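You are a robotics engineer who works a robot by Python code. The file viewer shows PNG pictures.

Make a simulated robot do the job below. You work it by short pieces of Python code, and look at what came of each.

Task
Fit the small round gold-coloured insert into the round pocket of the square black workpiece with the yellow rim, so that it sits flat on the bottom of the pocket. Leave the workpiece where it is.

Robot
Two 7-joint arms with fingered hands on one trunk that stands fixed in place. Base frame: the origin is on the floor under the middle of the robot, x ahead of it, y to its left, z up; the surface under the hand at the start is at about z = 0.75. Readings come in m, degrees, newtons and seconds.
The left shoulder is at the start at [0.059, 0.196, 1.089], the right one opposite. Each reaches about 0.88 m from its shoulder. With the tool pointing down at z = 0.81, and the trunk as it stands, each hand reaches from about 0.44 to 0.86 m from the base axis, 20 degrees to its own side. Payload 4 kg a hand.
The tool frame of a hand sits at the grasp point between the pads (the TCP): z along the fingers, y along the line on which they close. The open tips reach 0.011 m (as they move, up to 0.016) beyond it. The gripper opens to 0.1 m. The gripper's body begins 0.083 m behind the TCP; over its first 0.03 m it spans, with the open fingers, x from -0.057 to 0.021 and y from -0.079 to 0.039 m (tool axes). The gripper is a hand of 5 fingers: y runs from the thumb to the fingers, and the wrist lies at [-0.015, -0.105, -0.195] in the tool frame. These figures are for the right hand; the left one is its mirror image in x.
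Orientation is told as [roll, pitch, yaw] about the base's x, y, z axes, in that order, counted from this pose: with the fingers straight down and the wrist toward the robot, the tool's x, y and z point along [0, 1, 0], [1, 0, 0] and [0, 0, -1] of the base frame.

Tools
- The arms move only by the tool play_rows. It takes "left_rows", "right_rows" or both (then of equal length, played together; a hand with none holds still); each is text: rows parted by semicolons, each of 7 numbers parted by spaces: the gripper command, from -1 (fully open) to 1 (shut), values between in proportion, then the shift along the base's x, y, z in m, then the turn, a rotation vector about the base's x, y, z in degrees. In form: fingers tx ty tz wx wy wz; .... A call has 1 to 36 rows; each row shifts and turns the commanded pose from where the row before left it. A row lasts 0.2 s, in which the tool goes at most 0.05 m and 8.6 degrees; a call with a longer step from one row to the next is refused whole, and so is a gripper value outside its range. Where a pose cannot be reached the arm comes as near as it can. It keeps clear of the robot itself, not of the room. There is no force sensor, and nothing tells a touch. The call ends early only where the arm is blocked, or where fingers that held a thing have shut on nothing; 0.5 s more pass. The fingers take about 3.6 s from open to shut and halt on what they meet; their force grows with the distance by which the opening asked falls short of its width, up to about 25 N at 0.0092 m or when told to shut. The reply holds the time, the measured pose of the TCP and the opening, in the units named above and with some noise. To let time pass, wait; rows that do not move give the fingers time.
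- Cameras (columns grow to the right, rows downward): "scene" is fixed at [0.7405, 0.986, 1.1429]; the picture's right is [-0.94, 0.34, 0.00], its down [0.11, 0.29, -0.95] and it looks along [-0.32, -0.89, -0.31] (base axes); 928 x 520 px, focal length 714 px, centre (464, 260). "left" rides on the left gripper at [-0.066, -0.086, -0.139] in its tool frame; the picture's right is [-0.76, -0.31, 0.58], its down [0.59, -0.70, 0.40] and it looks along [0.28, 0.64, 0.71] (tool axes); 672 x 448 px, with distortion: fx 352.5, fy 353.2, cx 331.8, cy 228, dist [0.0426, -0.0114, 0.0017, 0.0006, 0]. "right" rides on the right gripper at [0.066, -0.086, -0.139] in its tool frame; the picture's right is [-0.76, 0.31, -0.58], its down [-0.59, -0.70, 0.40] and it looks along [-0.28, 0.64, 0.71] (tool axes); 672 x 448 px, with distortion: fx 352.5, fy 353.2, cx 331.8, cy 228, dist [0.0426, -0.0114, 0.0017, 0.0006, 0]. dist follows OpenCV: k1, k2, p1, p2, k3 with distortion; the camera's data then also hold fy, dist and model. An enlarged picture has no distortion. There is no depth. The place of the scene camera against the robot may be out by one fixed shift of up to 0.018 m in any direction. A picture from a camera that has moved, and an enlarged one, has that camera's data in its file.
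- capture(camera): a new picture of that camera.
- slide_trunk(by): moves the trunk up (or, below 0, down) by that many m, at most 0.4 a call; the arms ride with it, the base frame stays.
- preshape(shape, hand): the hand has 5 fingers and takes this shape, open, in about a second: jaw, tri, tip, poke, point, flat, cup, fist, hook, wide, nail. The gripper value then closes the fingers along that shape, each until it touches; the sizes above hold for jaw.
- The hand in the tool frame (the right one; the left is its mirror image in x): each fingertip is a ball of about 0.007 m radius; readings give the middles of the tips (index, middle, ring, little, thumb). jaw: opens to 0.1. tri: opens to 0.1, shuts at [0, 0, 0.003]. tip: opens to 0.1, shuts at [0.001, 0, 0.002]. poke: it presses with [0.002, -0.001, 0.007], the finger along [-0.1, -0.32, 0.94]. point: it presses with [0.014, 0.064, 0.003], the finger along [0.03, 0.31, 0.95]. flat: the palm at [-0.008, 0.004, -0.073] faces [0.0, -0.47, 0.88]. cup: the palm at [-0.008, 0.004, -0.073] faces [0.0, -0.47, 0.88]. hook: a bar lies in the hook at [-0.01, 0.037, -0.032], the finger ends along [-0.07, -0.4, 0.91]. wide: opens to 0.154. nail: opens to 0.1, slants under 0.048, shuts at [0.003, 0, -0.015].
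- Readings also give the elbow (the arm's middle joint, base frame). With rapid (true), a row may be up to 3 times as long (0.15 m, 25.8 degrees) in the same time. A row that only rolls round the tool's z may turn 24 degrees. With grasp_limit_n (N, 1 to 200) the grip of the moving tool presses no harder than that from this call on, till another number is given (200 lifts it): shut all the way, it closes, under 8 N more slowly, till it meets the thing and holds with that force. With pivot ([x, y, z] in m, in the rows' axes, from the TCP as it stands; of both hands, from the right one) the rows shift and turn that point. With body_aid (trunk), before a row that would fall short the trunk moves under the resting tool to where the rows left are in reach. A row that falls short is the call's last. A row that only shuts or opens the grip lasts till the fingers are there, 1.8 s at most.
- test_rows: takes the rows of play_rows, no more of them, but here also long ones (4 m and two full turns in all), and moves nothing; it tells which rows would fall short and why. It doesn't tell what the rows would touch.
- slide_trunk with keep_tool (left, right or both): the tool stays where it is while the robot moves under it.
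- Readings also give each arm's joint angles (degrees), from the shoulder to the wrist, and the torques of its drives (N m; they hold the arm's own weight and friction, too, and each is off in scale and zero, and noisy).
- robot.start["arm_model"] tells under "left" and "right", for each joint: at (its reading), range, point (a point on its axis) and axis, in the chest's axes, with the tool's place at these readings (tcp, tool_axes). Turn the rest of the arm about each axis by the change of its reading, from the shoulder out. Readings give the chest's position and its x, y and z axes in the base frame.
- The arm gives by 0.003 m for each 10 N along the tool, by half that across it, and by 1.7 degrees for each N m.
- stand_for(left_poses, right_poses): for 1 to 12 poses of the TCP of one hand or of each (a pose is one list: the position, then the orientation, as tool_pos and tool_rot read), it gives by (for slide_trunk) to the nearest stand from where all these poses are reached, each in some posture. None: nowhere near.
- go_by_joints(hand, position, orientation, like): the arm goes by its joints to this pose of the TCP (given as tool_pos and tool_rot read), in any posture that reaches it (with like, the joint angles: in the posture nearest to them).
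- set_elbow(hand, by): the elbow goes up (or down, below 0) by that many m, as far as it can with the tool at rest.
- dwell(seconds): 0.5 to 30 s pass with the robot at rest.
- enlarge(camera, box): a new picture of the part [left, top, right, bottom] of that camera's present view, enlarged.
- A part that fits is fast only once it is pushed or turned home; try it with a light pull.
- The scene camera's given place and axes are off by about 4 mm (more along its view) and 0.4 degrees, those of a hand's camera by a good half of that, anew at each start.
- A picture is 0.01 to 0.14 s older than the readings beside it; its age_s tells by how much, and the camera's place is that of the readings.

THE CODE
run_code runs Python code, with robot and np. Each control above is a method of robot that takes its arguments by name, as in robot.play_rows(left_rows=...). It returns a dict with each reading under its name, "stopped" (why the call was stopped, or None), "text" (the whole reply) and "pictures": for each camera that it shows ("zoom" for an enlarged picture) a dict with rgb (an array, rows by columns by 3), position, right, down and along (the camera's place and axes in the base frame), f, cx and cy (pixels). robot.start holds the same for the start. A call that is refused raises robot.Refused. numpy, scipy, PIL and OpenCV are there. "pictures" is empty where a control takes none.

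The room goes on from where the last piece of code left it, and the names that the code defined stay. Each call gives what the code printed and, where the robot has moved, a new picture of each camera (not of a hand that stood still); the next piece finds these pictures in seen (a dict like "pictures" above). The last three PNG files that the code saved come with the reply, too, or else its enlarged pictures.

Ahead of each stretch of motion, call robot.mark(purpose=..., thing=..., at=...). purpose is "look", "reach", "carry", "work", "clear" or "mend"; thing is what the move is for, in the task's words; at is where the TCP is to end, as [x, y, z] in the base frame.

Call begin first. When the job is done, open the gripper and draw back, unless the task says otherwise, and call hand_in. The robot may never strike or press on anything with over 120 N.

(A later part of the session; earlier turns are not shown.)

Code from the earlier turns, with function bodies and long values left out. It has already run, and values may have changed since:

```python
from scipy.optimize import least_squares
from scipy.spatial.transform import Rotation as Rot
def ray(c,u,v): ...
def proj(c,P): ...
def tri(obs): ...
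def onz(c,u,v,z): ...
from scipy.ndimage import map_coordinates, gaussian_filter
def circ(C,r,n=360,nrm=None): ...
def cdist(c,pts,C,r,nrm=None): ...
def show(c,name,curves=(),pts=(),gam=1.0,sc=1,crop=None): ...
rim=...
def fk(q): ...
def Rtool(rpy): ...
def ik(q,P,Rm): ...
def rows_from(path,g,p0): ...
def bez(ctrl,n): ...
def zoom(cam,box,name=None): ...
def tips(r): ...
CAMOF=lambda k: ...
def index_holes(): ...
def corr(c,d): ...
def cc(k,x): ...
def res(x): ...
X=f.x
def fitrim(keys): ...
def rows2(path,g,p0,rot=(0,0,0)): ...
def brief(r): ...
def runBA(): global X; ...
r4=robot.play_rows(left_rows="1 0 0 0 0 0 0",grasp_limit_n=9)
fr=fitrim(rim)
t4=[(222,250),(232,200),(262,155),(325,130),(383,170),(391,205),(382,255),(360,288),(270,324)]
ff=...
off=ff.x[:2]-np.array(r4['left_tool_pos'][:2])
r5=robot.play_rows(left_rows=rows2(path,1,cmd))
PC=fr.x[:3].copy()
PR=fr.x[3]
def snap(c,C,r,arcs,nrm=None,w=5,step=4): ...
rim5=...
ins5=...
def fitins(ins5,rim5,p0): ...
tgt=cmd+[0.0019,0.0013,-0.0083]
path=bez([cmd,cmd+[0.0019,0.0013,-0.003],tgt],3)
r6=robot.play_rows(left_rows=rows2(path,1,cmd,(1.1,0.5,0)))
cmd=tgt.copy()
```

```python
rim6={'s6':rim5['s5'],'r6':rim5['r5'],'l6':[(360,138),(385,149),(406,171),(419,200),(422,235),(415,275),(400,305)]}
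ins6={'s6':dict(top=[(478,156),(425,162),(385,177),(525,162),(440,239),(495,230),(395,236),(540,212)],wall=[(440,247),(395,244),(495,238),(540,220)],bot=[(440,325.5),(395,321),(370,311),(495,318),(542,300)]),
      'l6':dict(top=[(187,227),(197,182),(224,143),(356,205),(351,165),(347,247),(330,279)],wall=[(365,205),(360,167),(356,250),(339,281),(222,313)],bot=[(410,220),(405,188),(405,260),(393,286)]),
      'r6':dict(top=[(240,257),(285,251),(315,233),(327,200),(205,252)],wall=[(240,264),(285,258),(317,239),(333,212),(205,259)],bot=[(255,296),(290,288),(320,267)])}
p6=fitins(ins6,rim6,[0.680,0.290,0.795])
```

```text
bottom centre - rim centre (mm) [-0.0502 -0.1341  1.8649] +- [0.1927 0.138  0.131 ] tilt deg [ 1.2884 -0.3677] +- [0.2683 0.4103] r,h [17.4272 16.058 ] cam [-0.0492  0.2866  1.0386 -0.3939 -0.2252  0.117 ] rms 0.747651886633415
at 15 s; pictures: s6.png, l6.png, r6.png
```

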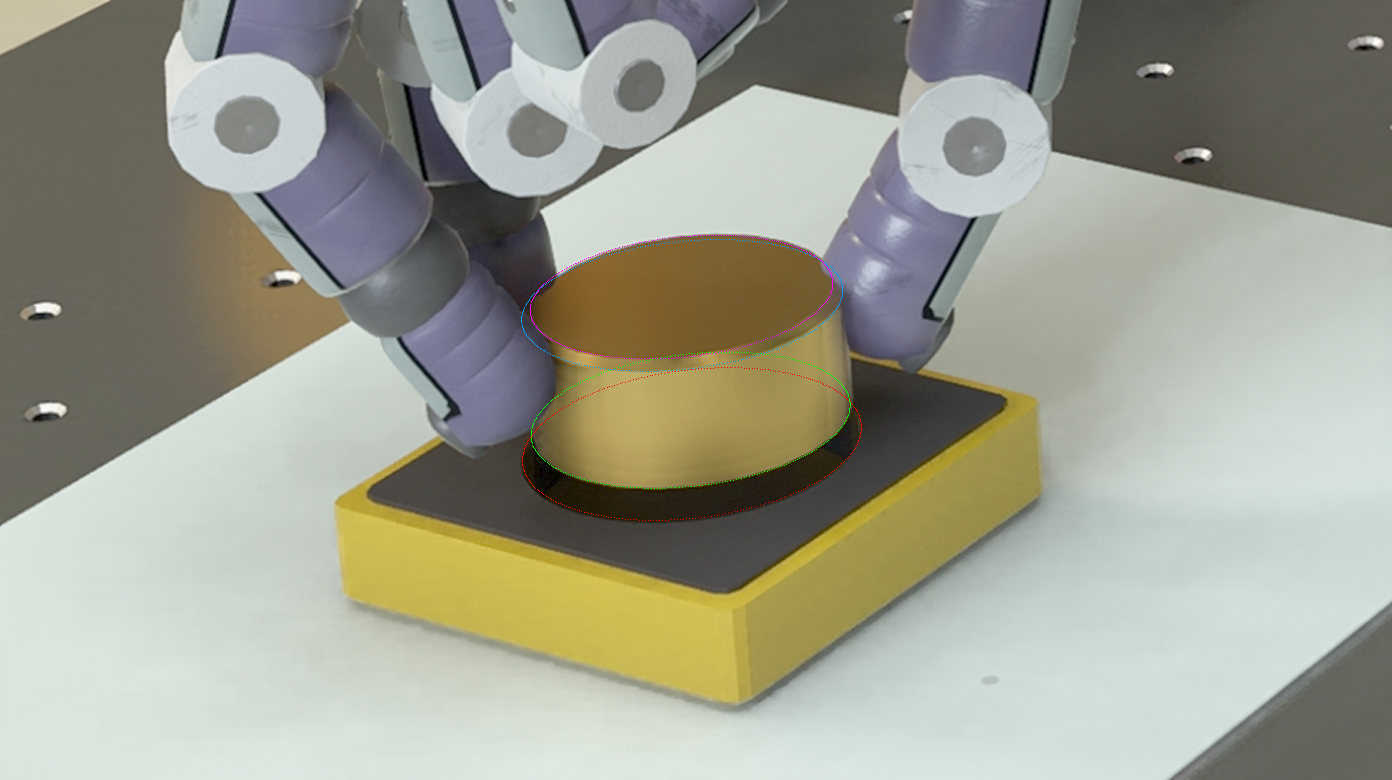

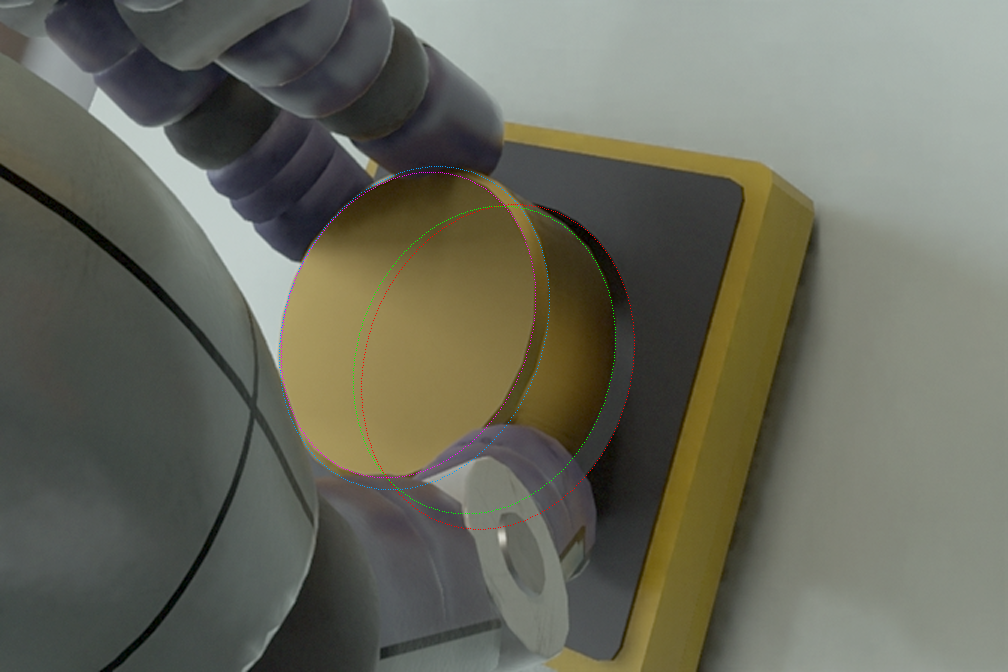

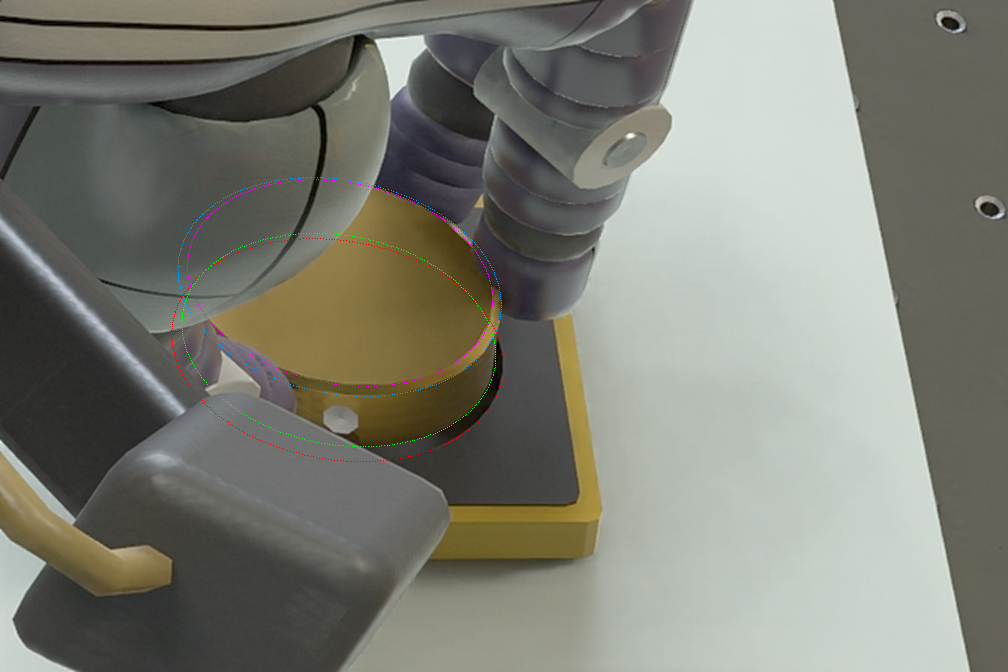

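```python
hs=[]
for nm,uv,y in (('thumb nail',(609,248),0.290),('middle nail',(315,305),0.299)):
    o,d=ray(cc('s6',X),*uv);P=o+d*(y-o[1])/d[1];print(nm,P);hs.append(P[2]-PC[2])
dz=float(np.clip(min(hs)-0.0003,0.0058,0.007));print(dz)
tgt=cmd+[0,0.0001,-dz]
robot.mark(purpose='carry',thing='gold-coloured insert',at=tgt.tolist())
r7=robot.play_rows(left_rows=rows2(bez([cmd,tgt],3),1,cmd));cmd=tgt.copy();print(cmd)
brief(r7)
zoom('scene',[235,325,335,410],'s7');zoom('left',[280,230,440,380],'l7');zoom('right',[0,105,110,205],'r7');
```

```text
thumb nail [0.6553 0.29   0.7979]
middle nail [0.7043 0.299  0.7997]
0.0058
[0.6807 0.2893 0.8049]
stopped None
time 15.9
left_tool_pos [0.6804, 0.2894, 0.8064]
left_tool_rot [1.1, -1.0, 0.1]
left_finger_gap 0.0266
left_fingertips [[-0.0088, 0.019, 0.0043], [0.009, 0.0218, 0.0048], [0.0228, -0.0187, -0.0548], [0.031, -0.017, -0.0629], [0.0006, -0.0217, 0.0032]]
left_joint angles [-57.7, 142.6, 31.1, 84.7, 74.5, -24.2, 63.4]
left_joint torques [25.71, 3.61, 8.69, -3.32, -0.32, 0.6, 0.02]
left_elbow [0.3263, 0.3909, 1.1843]
right_tool_pos [0.5857, 0.0695, 1.0376]
chest position [0.0403, -0.0003, 1.0912]
[[0.6995 0.2807 0.8023]
 [0.7023 0.2985 0.8022]
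 [0.6588 0.29   0.8028]]
at 16 s; pictures: scene, left, 048_zoom.png, 049_zoom.png, 050_zoom.png
```

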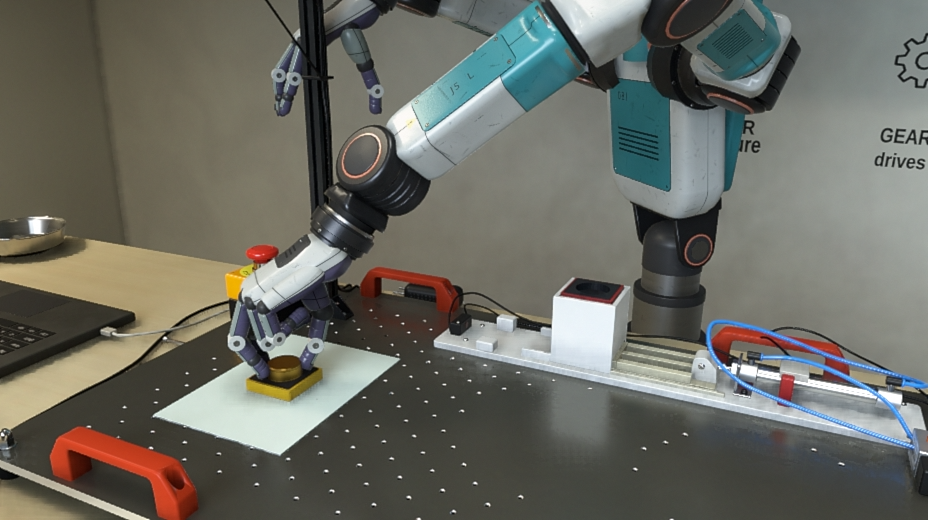

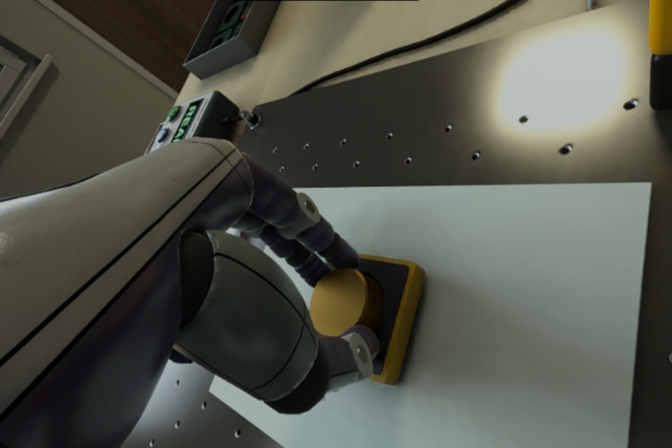

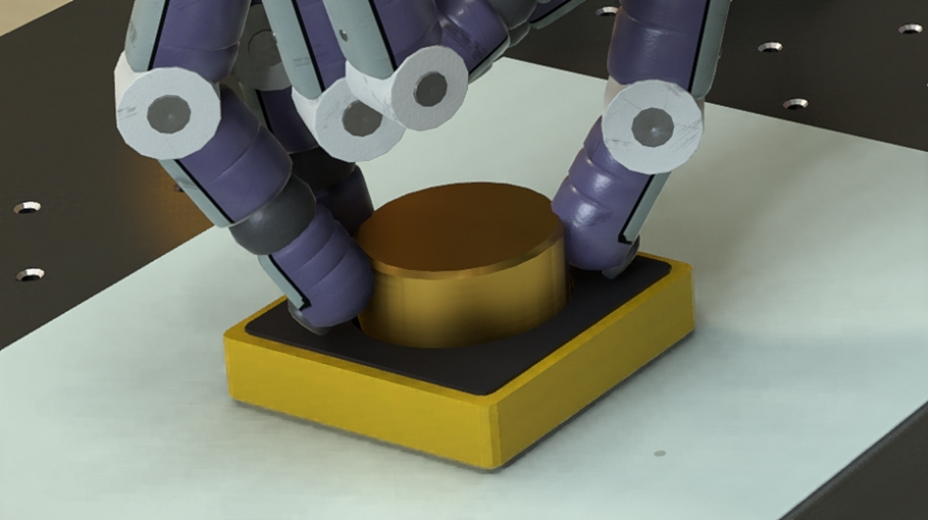

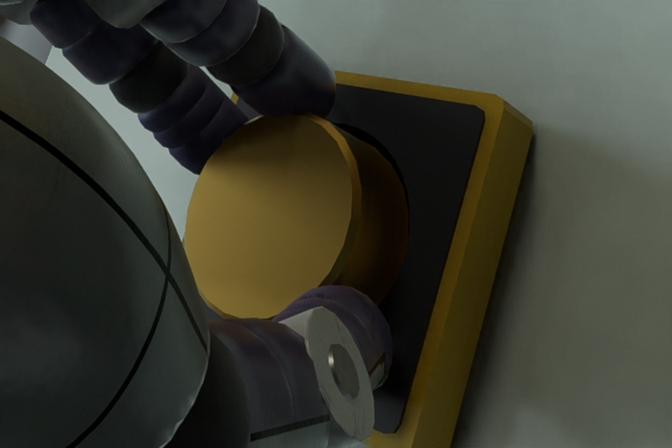

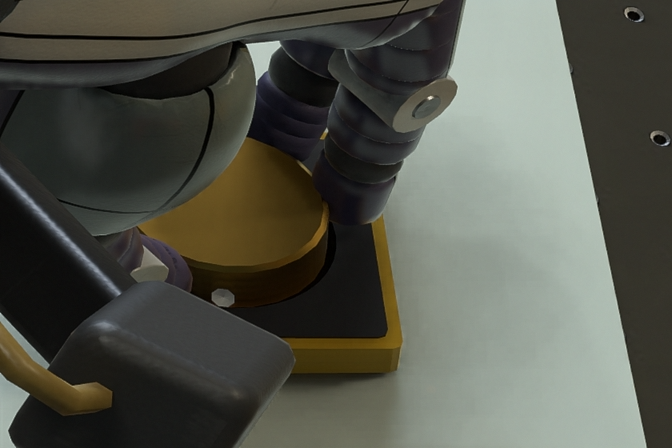

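```python
robot.mark(purpose='clear',thing='gold-coloured insert',at=cmd.tolist())
r8=robot.play_rows(left_rows="0.1 0 0 0 0 0 0")
brief(r8)
zoom('scene',[235,325,335,410],'s8');zoom('left',[280,230,440,380],'l8');zoom('right',[0,105,110,205],'r8');
```

```text
stopped None
time 18.0
left_tool_pos [0.6804, 0.2894, 0.8064]
left_tool_rot [1.1, -0.9, 0.0]
left_finger_gap 0.0467
left_fingertips [[-0.009, 0.0292, 0.0043], [0.0091, 0.0304, 0.0045], [0.0237, -0.0173, -0.0415], [0.0327, -0.0161, -0.0493], [-0.0003, -0.0327, 0.0027]]
left_joint angles [-57.7, 142.7, 31.1, 84.6, 74.9, -24.2, 63.0]
left_joint torques [24.96, 3.18, 7.55, -3.05, -0.42, 0.44, 0.02]
left_elbow [0.3263, 0.3909, 1.1843]
right_tool_pos [0.5856, 0.0694, 1.0376]
chest position [0.0402, -0.0003, 1.0912]
[[0.7097 0.2805 0.8024]
 [0.7109 0.2986 0.8026]
 [0.6477 0.2892 0.8032]]
at 18 s; pictures: scene, left, 053_zoom.png, 054_zoom.png, 055_zoom.png
```

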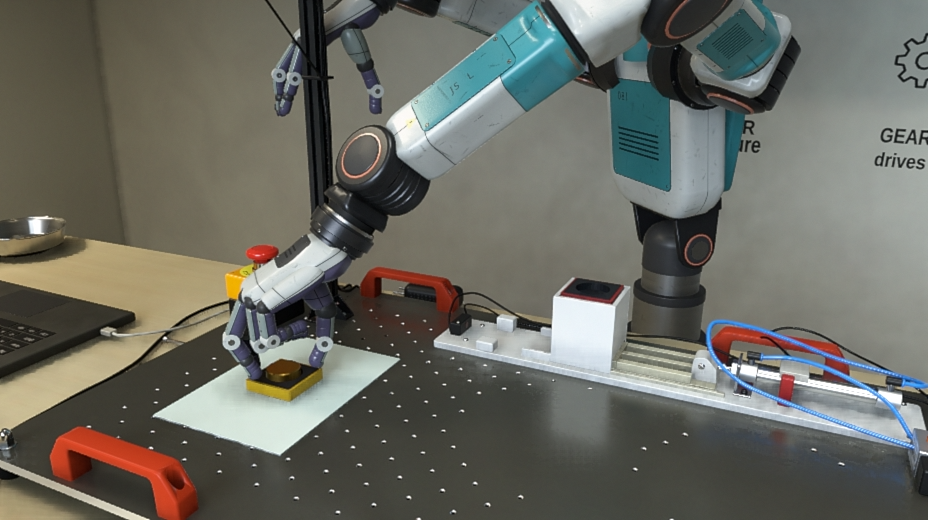

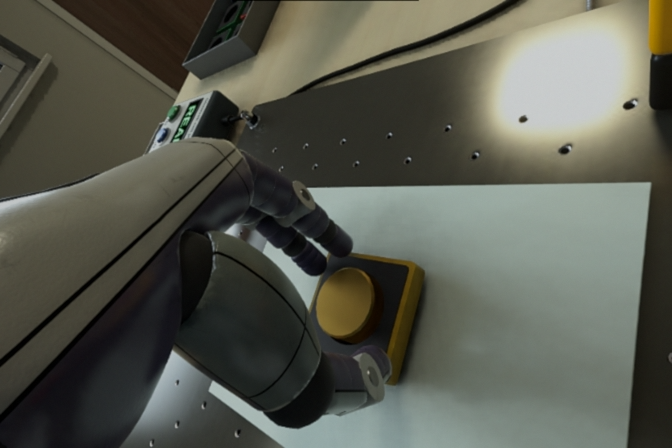

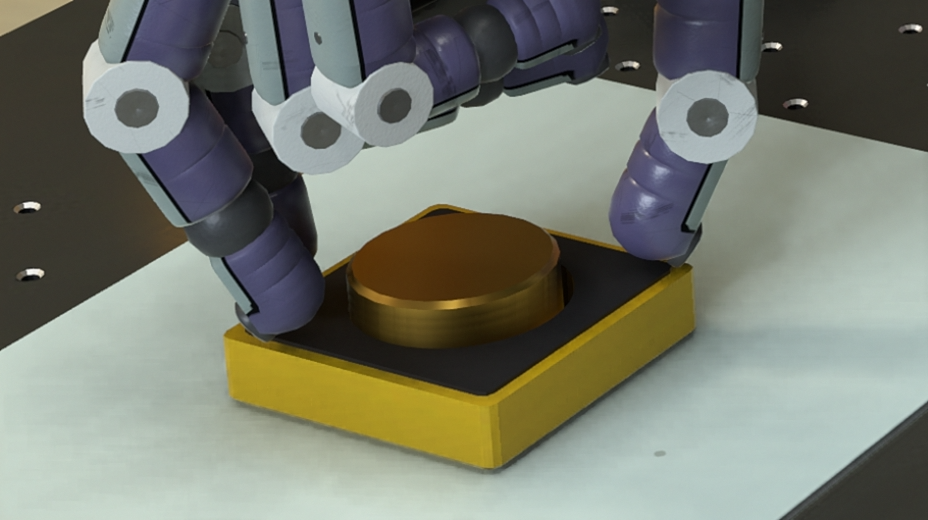

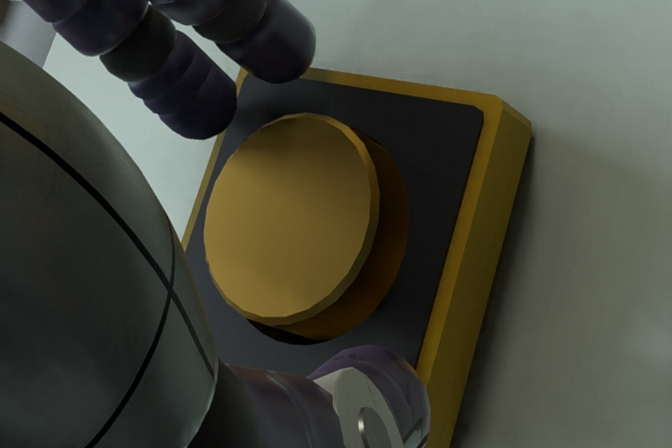

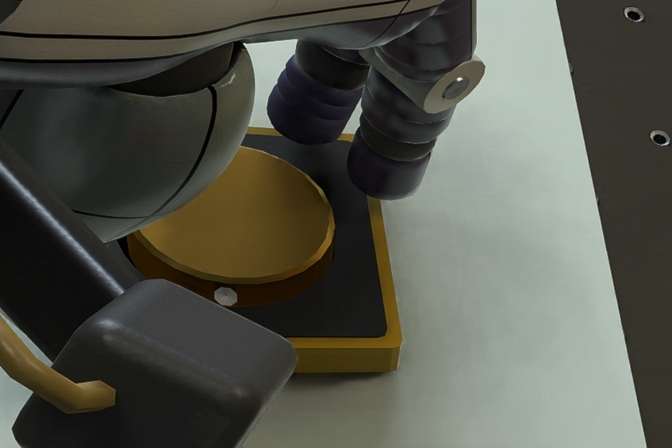

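```python
rim8={'s8':rim5['s5'],'r8':rim5['r5'],'l8':[(409,212),(401,261),(375,311),(345,335),(305,345),(270,336),(390,152)]}
ins8={'s8':dict(top=[(470,213),(420,219),(380,233),(520,219),(440,301),(490,294),(390,297),(535,276),(352,270),(554,245)],wall=[(440,309),(390,305),(490,302),(535,285),(346,277),(560,252)]),
      'l8':dict(top=[(371,205),(364,162),(340,129),(306,118),(358,258),(330,295),(280,318),(240,307),(206,230),(222,168)],wall=[(380,205),(371,160),(365,262),(337,298),(282,325),(306,113)]),
      'r8':dict(top=[(245,278),(285,271),(315,252),(328,222),(200,273),(165,256),(290,165)],wall=[(245,284),(287,278),(319,257),(334,226),(200,279),(163,261)])}
p8=fitins(ins8,rim8,[0.681,0.290,0.785])
# pocket depth from the empty pocket
for k,arc in (('sw',[(225,310)]),('l1w',[(-70,10)]),('lw',[(-50,30)]),('rw',[(0,80)])):
    c=cc(k,X)
    a=snap(c,PC,PR,arc);b=snap(c,PC-[0,0,0.0084],PR,arc)
    g=lambda pts:min(np.arange(-0.011,0.002,0.00005),key=lambda d:np.abs(cdist(c,pts,PC+[0,0,d],PR)).sum())
    print(k,'depth mm',round((g(a)-g(b))*1e3,2))
print(robot.test_rows(left_rows="0 0 0 0.04 0 0 0; -1 -0.07 0.08 0.07 0 0 0")['text'])
```

```text
bottom centre - rim centre (mm) [ 1.197   0.1677 -8.6183] +- [0.1544 0.1445 0.2262] tilt deg [ 0.0449 -0.7501] +- [0.2522 0.3513] r,h [17.4812 16.    ] cam [-0.1152  0.289  -0.0172  0.807  -0.067   0.0902] rms 0.7809811206926561
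sw depth mm 8.15
l1w depth mm 8.0
lw depth mm 8.0
rw depth mm 8.15
every row is in reach
left fingertips at the last pose, as now bent (base frame): [[0.639, 0.36, 0.912], [0.64, 0.378, 0.912], [0.592, 0.392, 0.956], [0.593, 0.401, 0.966], [0.577, 0.369, 0.912]]
at 18 s; pictures: scene, s8.png, l8.png, r8.png
```

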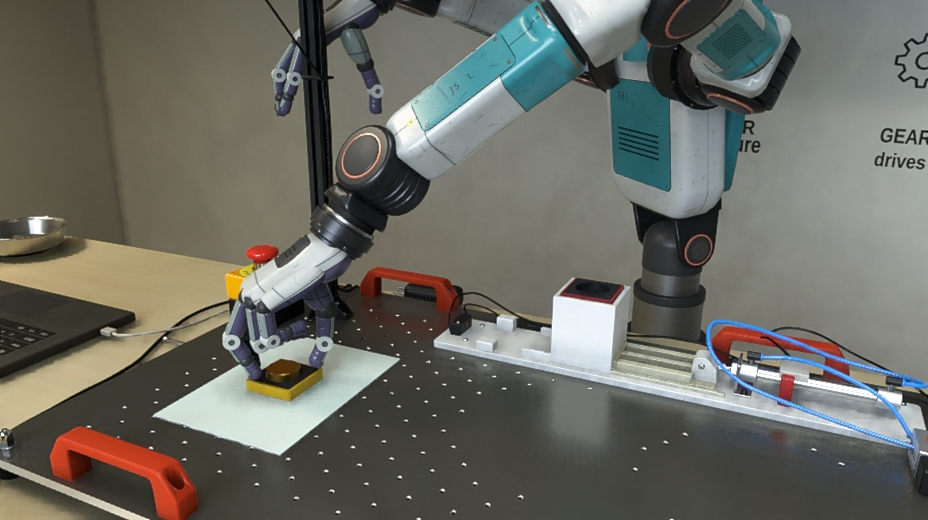

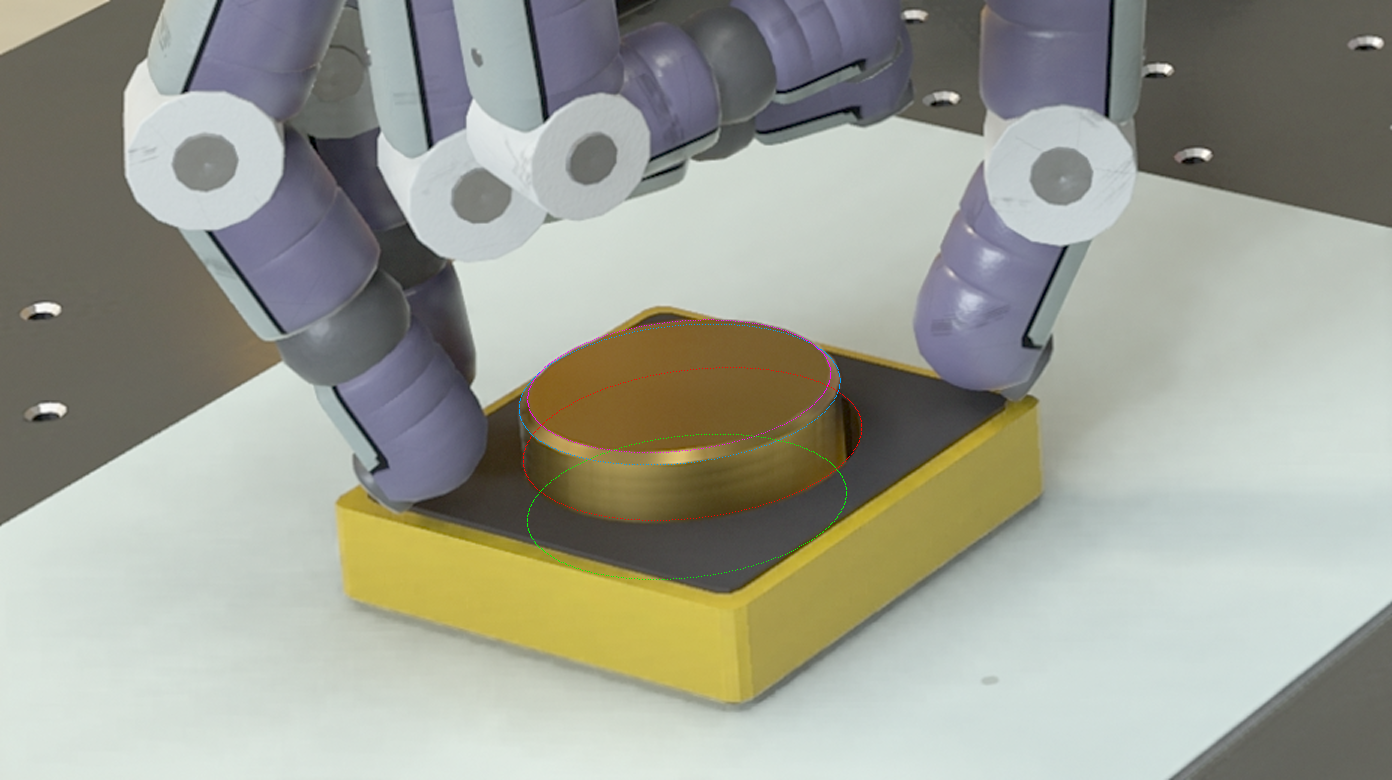

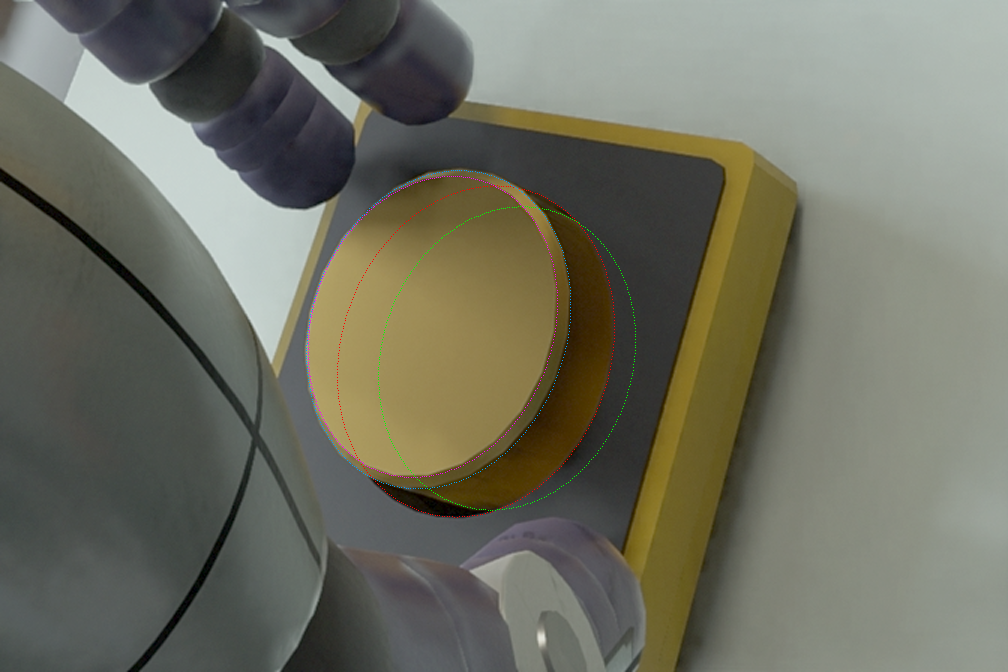

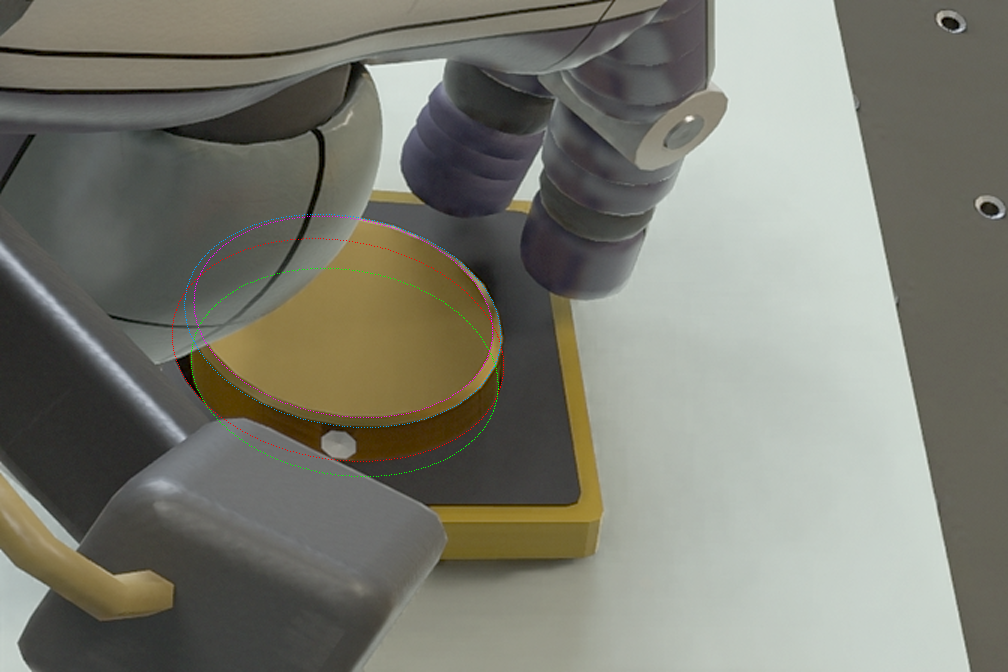

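```python
tgt=cmd+[-0.07,0.08,0.11]
robot.mark(purpose='clear',thing='gold-coloured insert',at=tgt.tolist())
path=bez([cmd,cmd+[0,0,0.05],cmd+[0,0,0.08],tgt],9)
r9=robot.play_rows(left_rows=rows2(path,np.linspace(0.1,-1,9),cmd));cmd=tgt.copy()
brief(r9)
zoom('scene',[225,335,345,425],'s9');zoom('right',[0,110,120,210],'r9');
```

```text
stopped None
time 20.3
left_tool_pos [0.6107, 0.3683, 0.9166]
left_tool_rot [1.1, -1.0, 0.0]
left_finger_gap 0.0971
left_fingertips [[-0.0085, 0.0533, 0.0012], [0.0085, 0.0561, 0.0042], [0.0237, -0.0173, -0.0415], [0.0332, -0.0157, -0.0492], [0.0006, -0.056, 0.0033]]
left_joint angles [-35.7, 123.8, 27.8, 98.0, 85.8, -35.5, 40.9]
left_joint torques [19.64, 7.74, 10.7, -2.44, -0.36, 0.7, -0.01]
left_elbow [0.2155, 0.4705, 1.2174]
right_tool_pos [0.5857, 0.0694, 1.0376]
chest position [0.0398, 0.0014, 1.0916]
[[0.664  0.3598 0.9162]
 [0.6669 0.3769 0.9135]
 [0.5548 0.369  0.9123]]
at 20 s; pictures: scene, left, 060_zoom.png, 061_zoom.png
```

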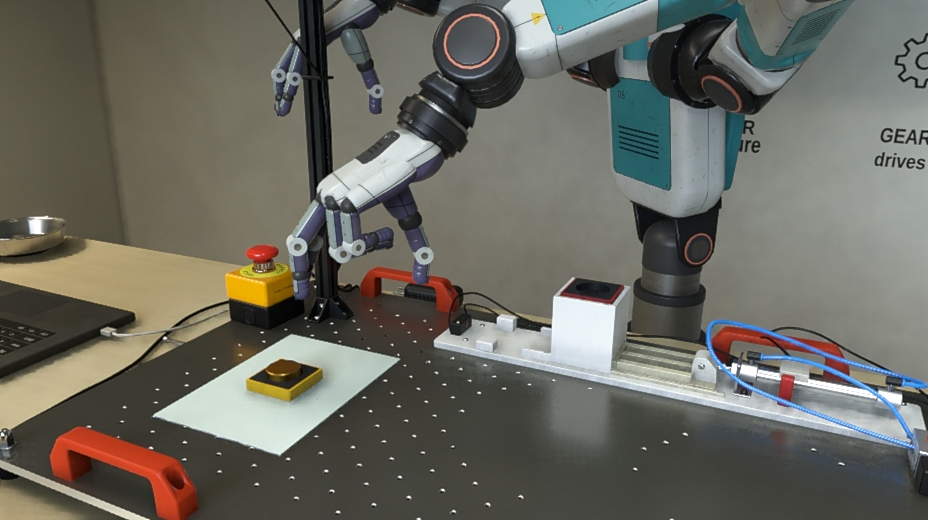

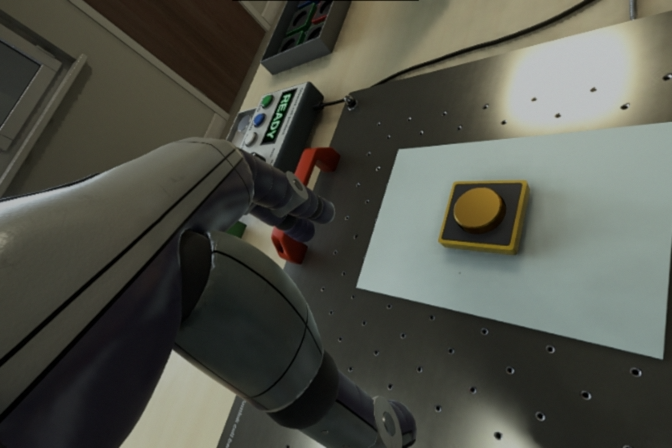

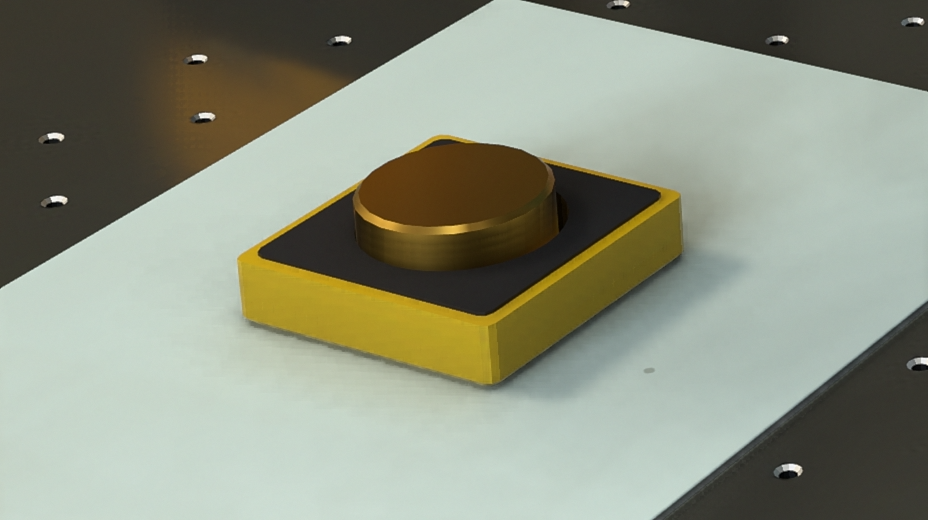

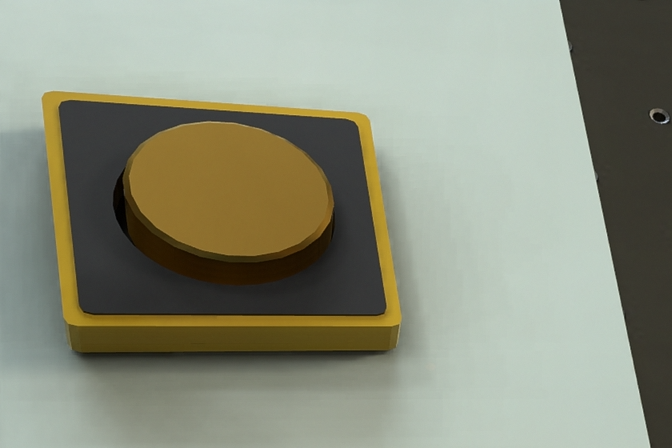

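Request:
hand_in()

```text
Handed in.
```

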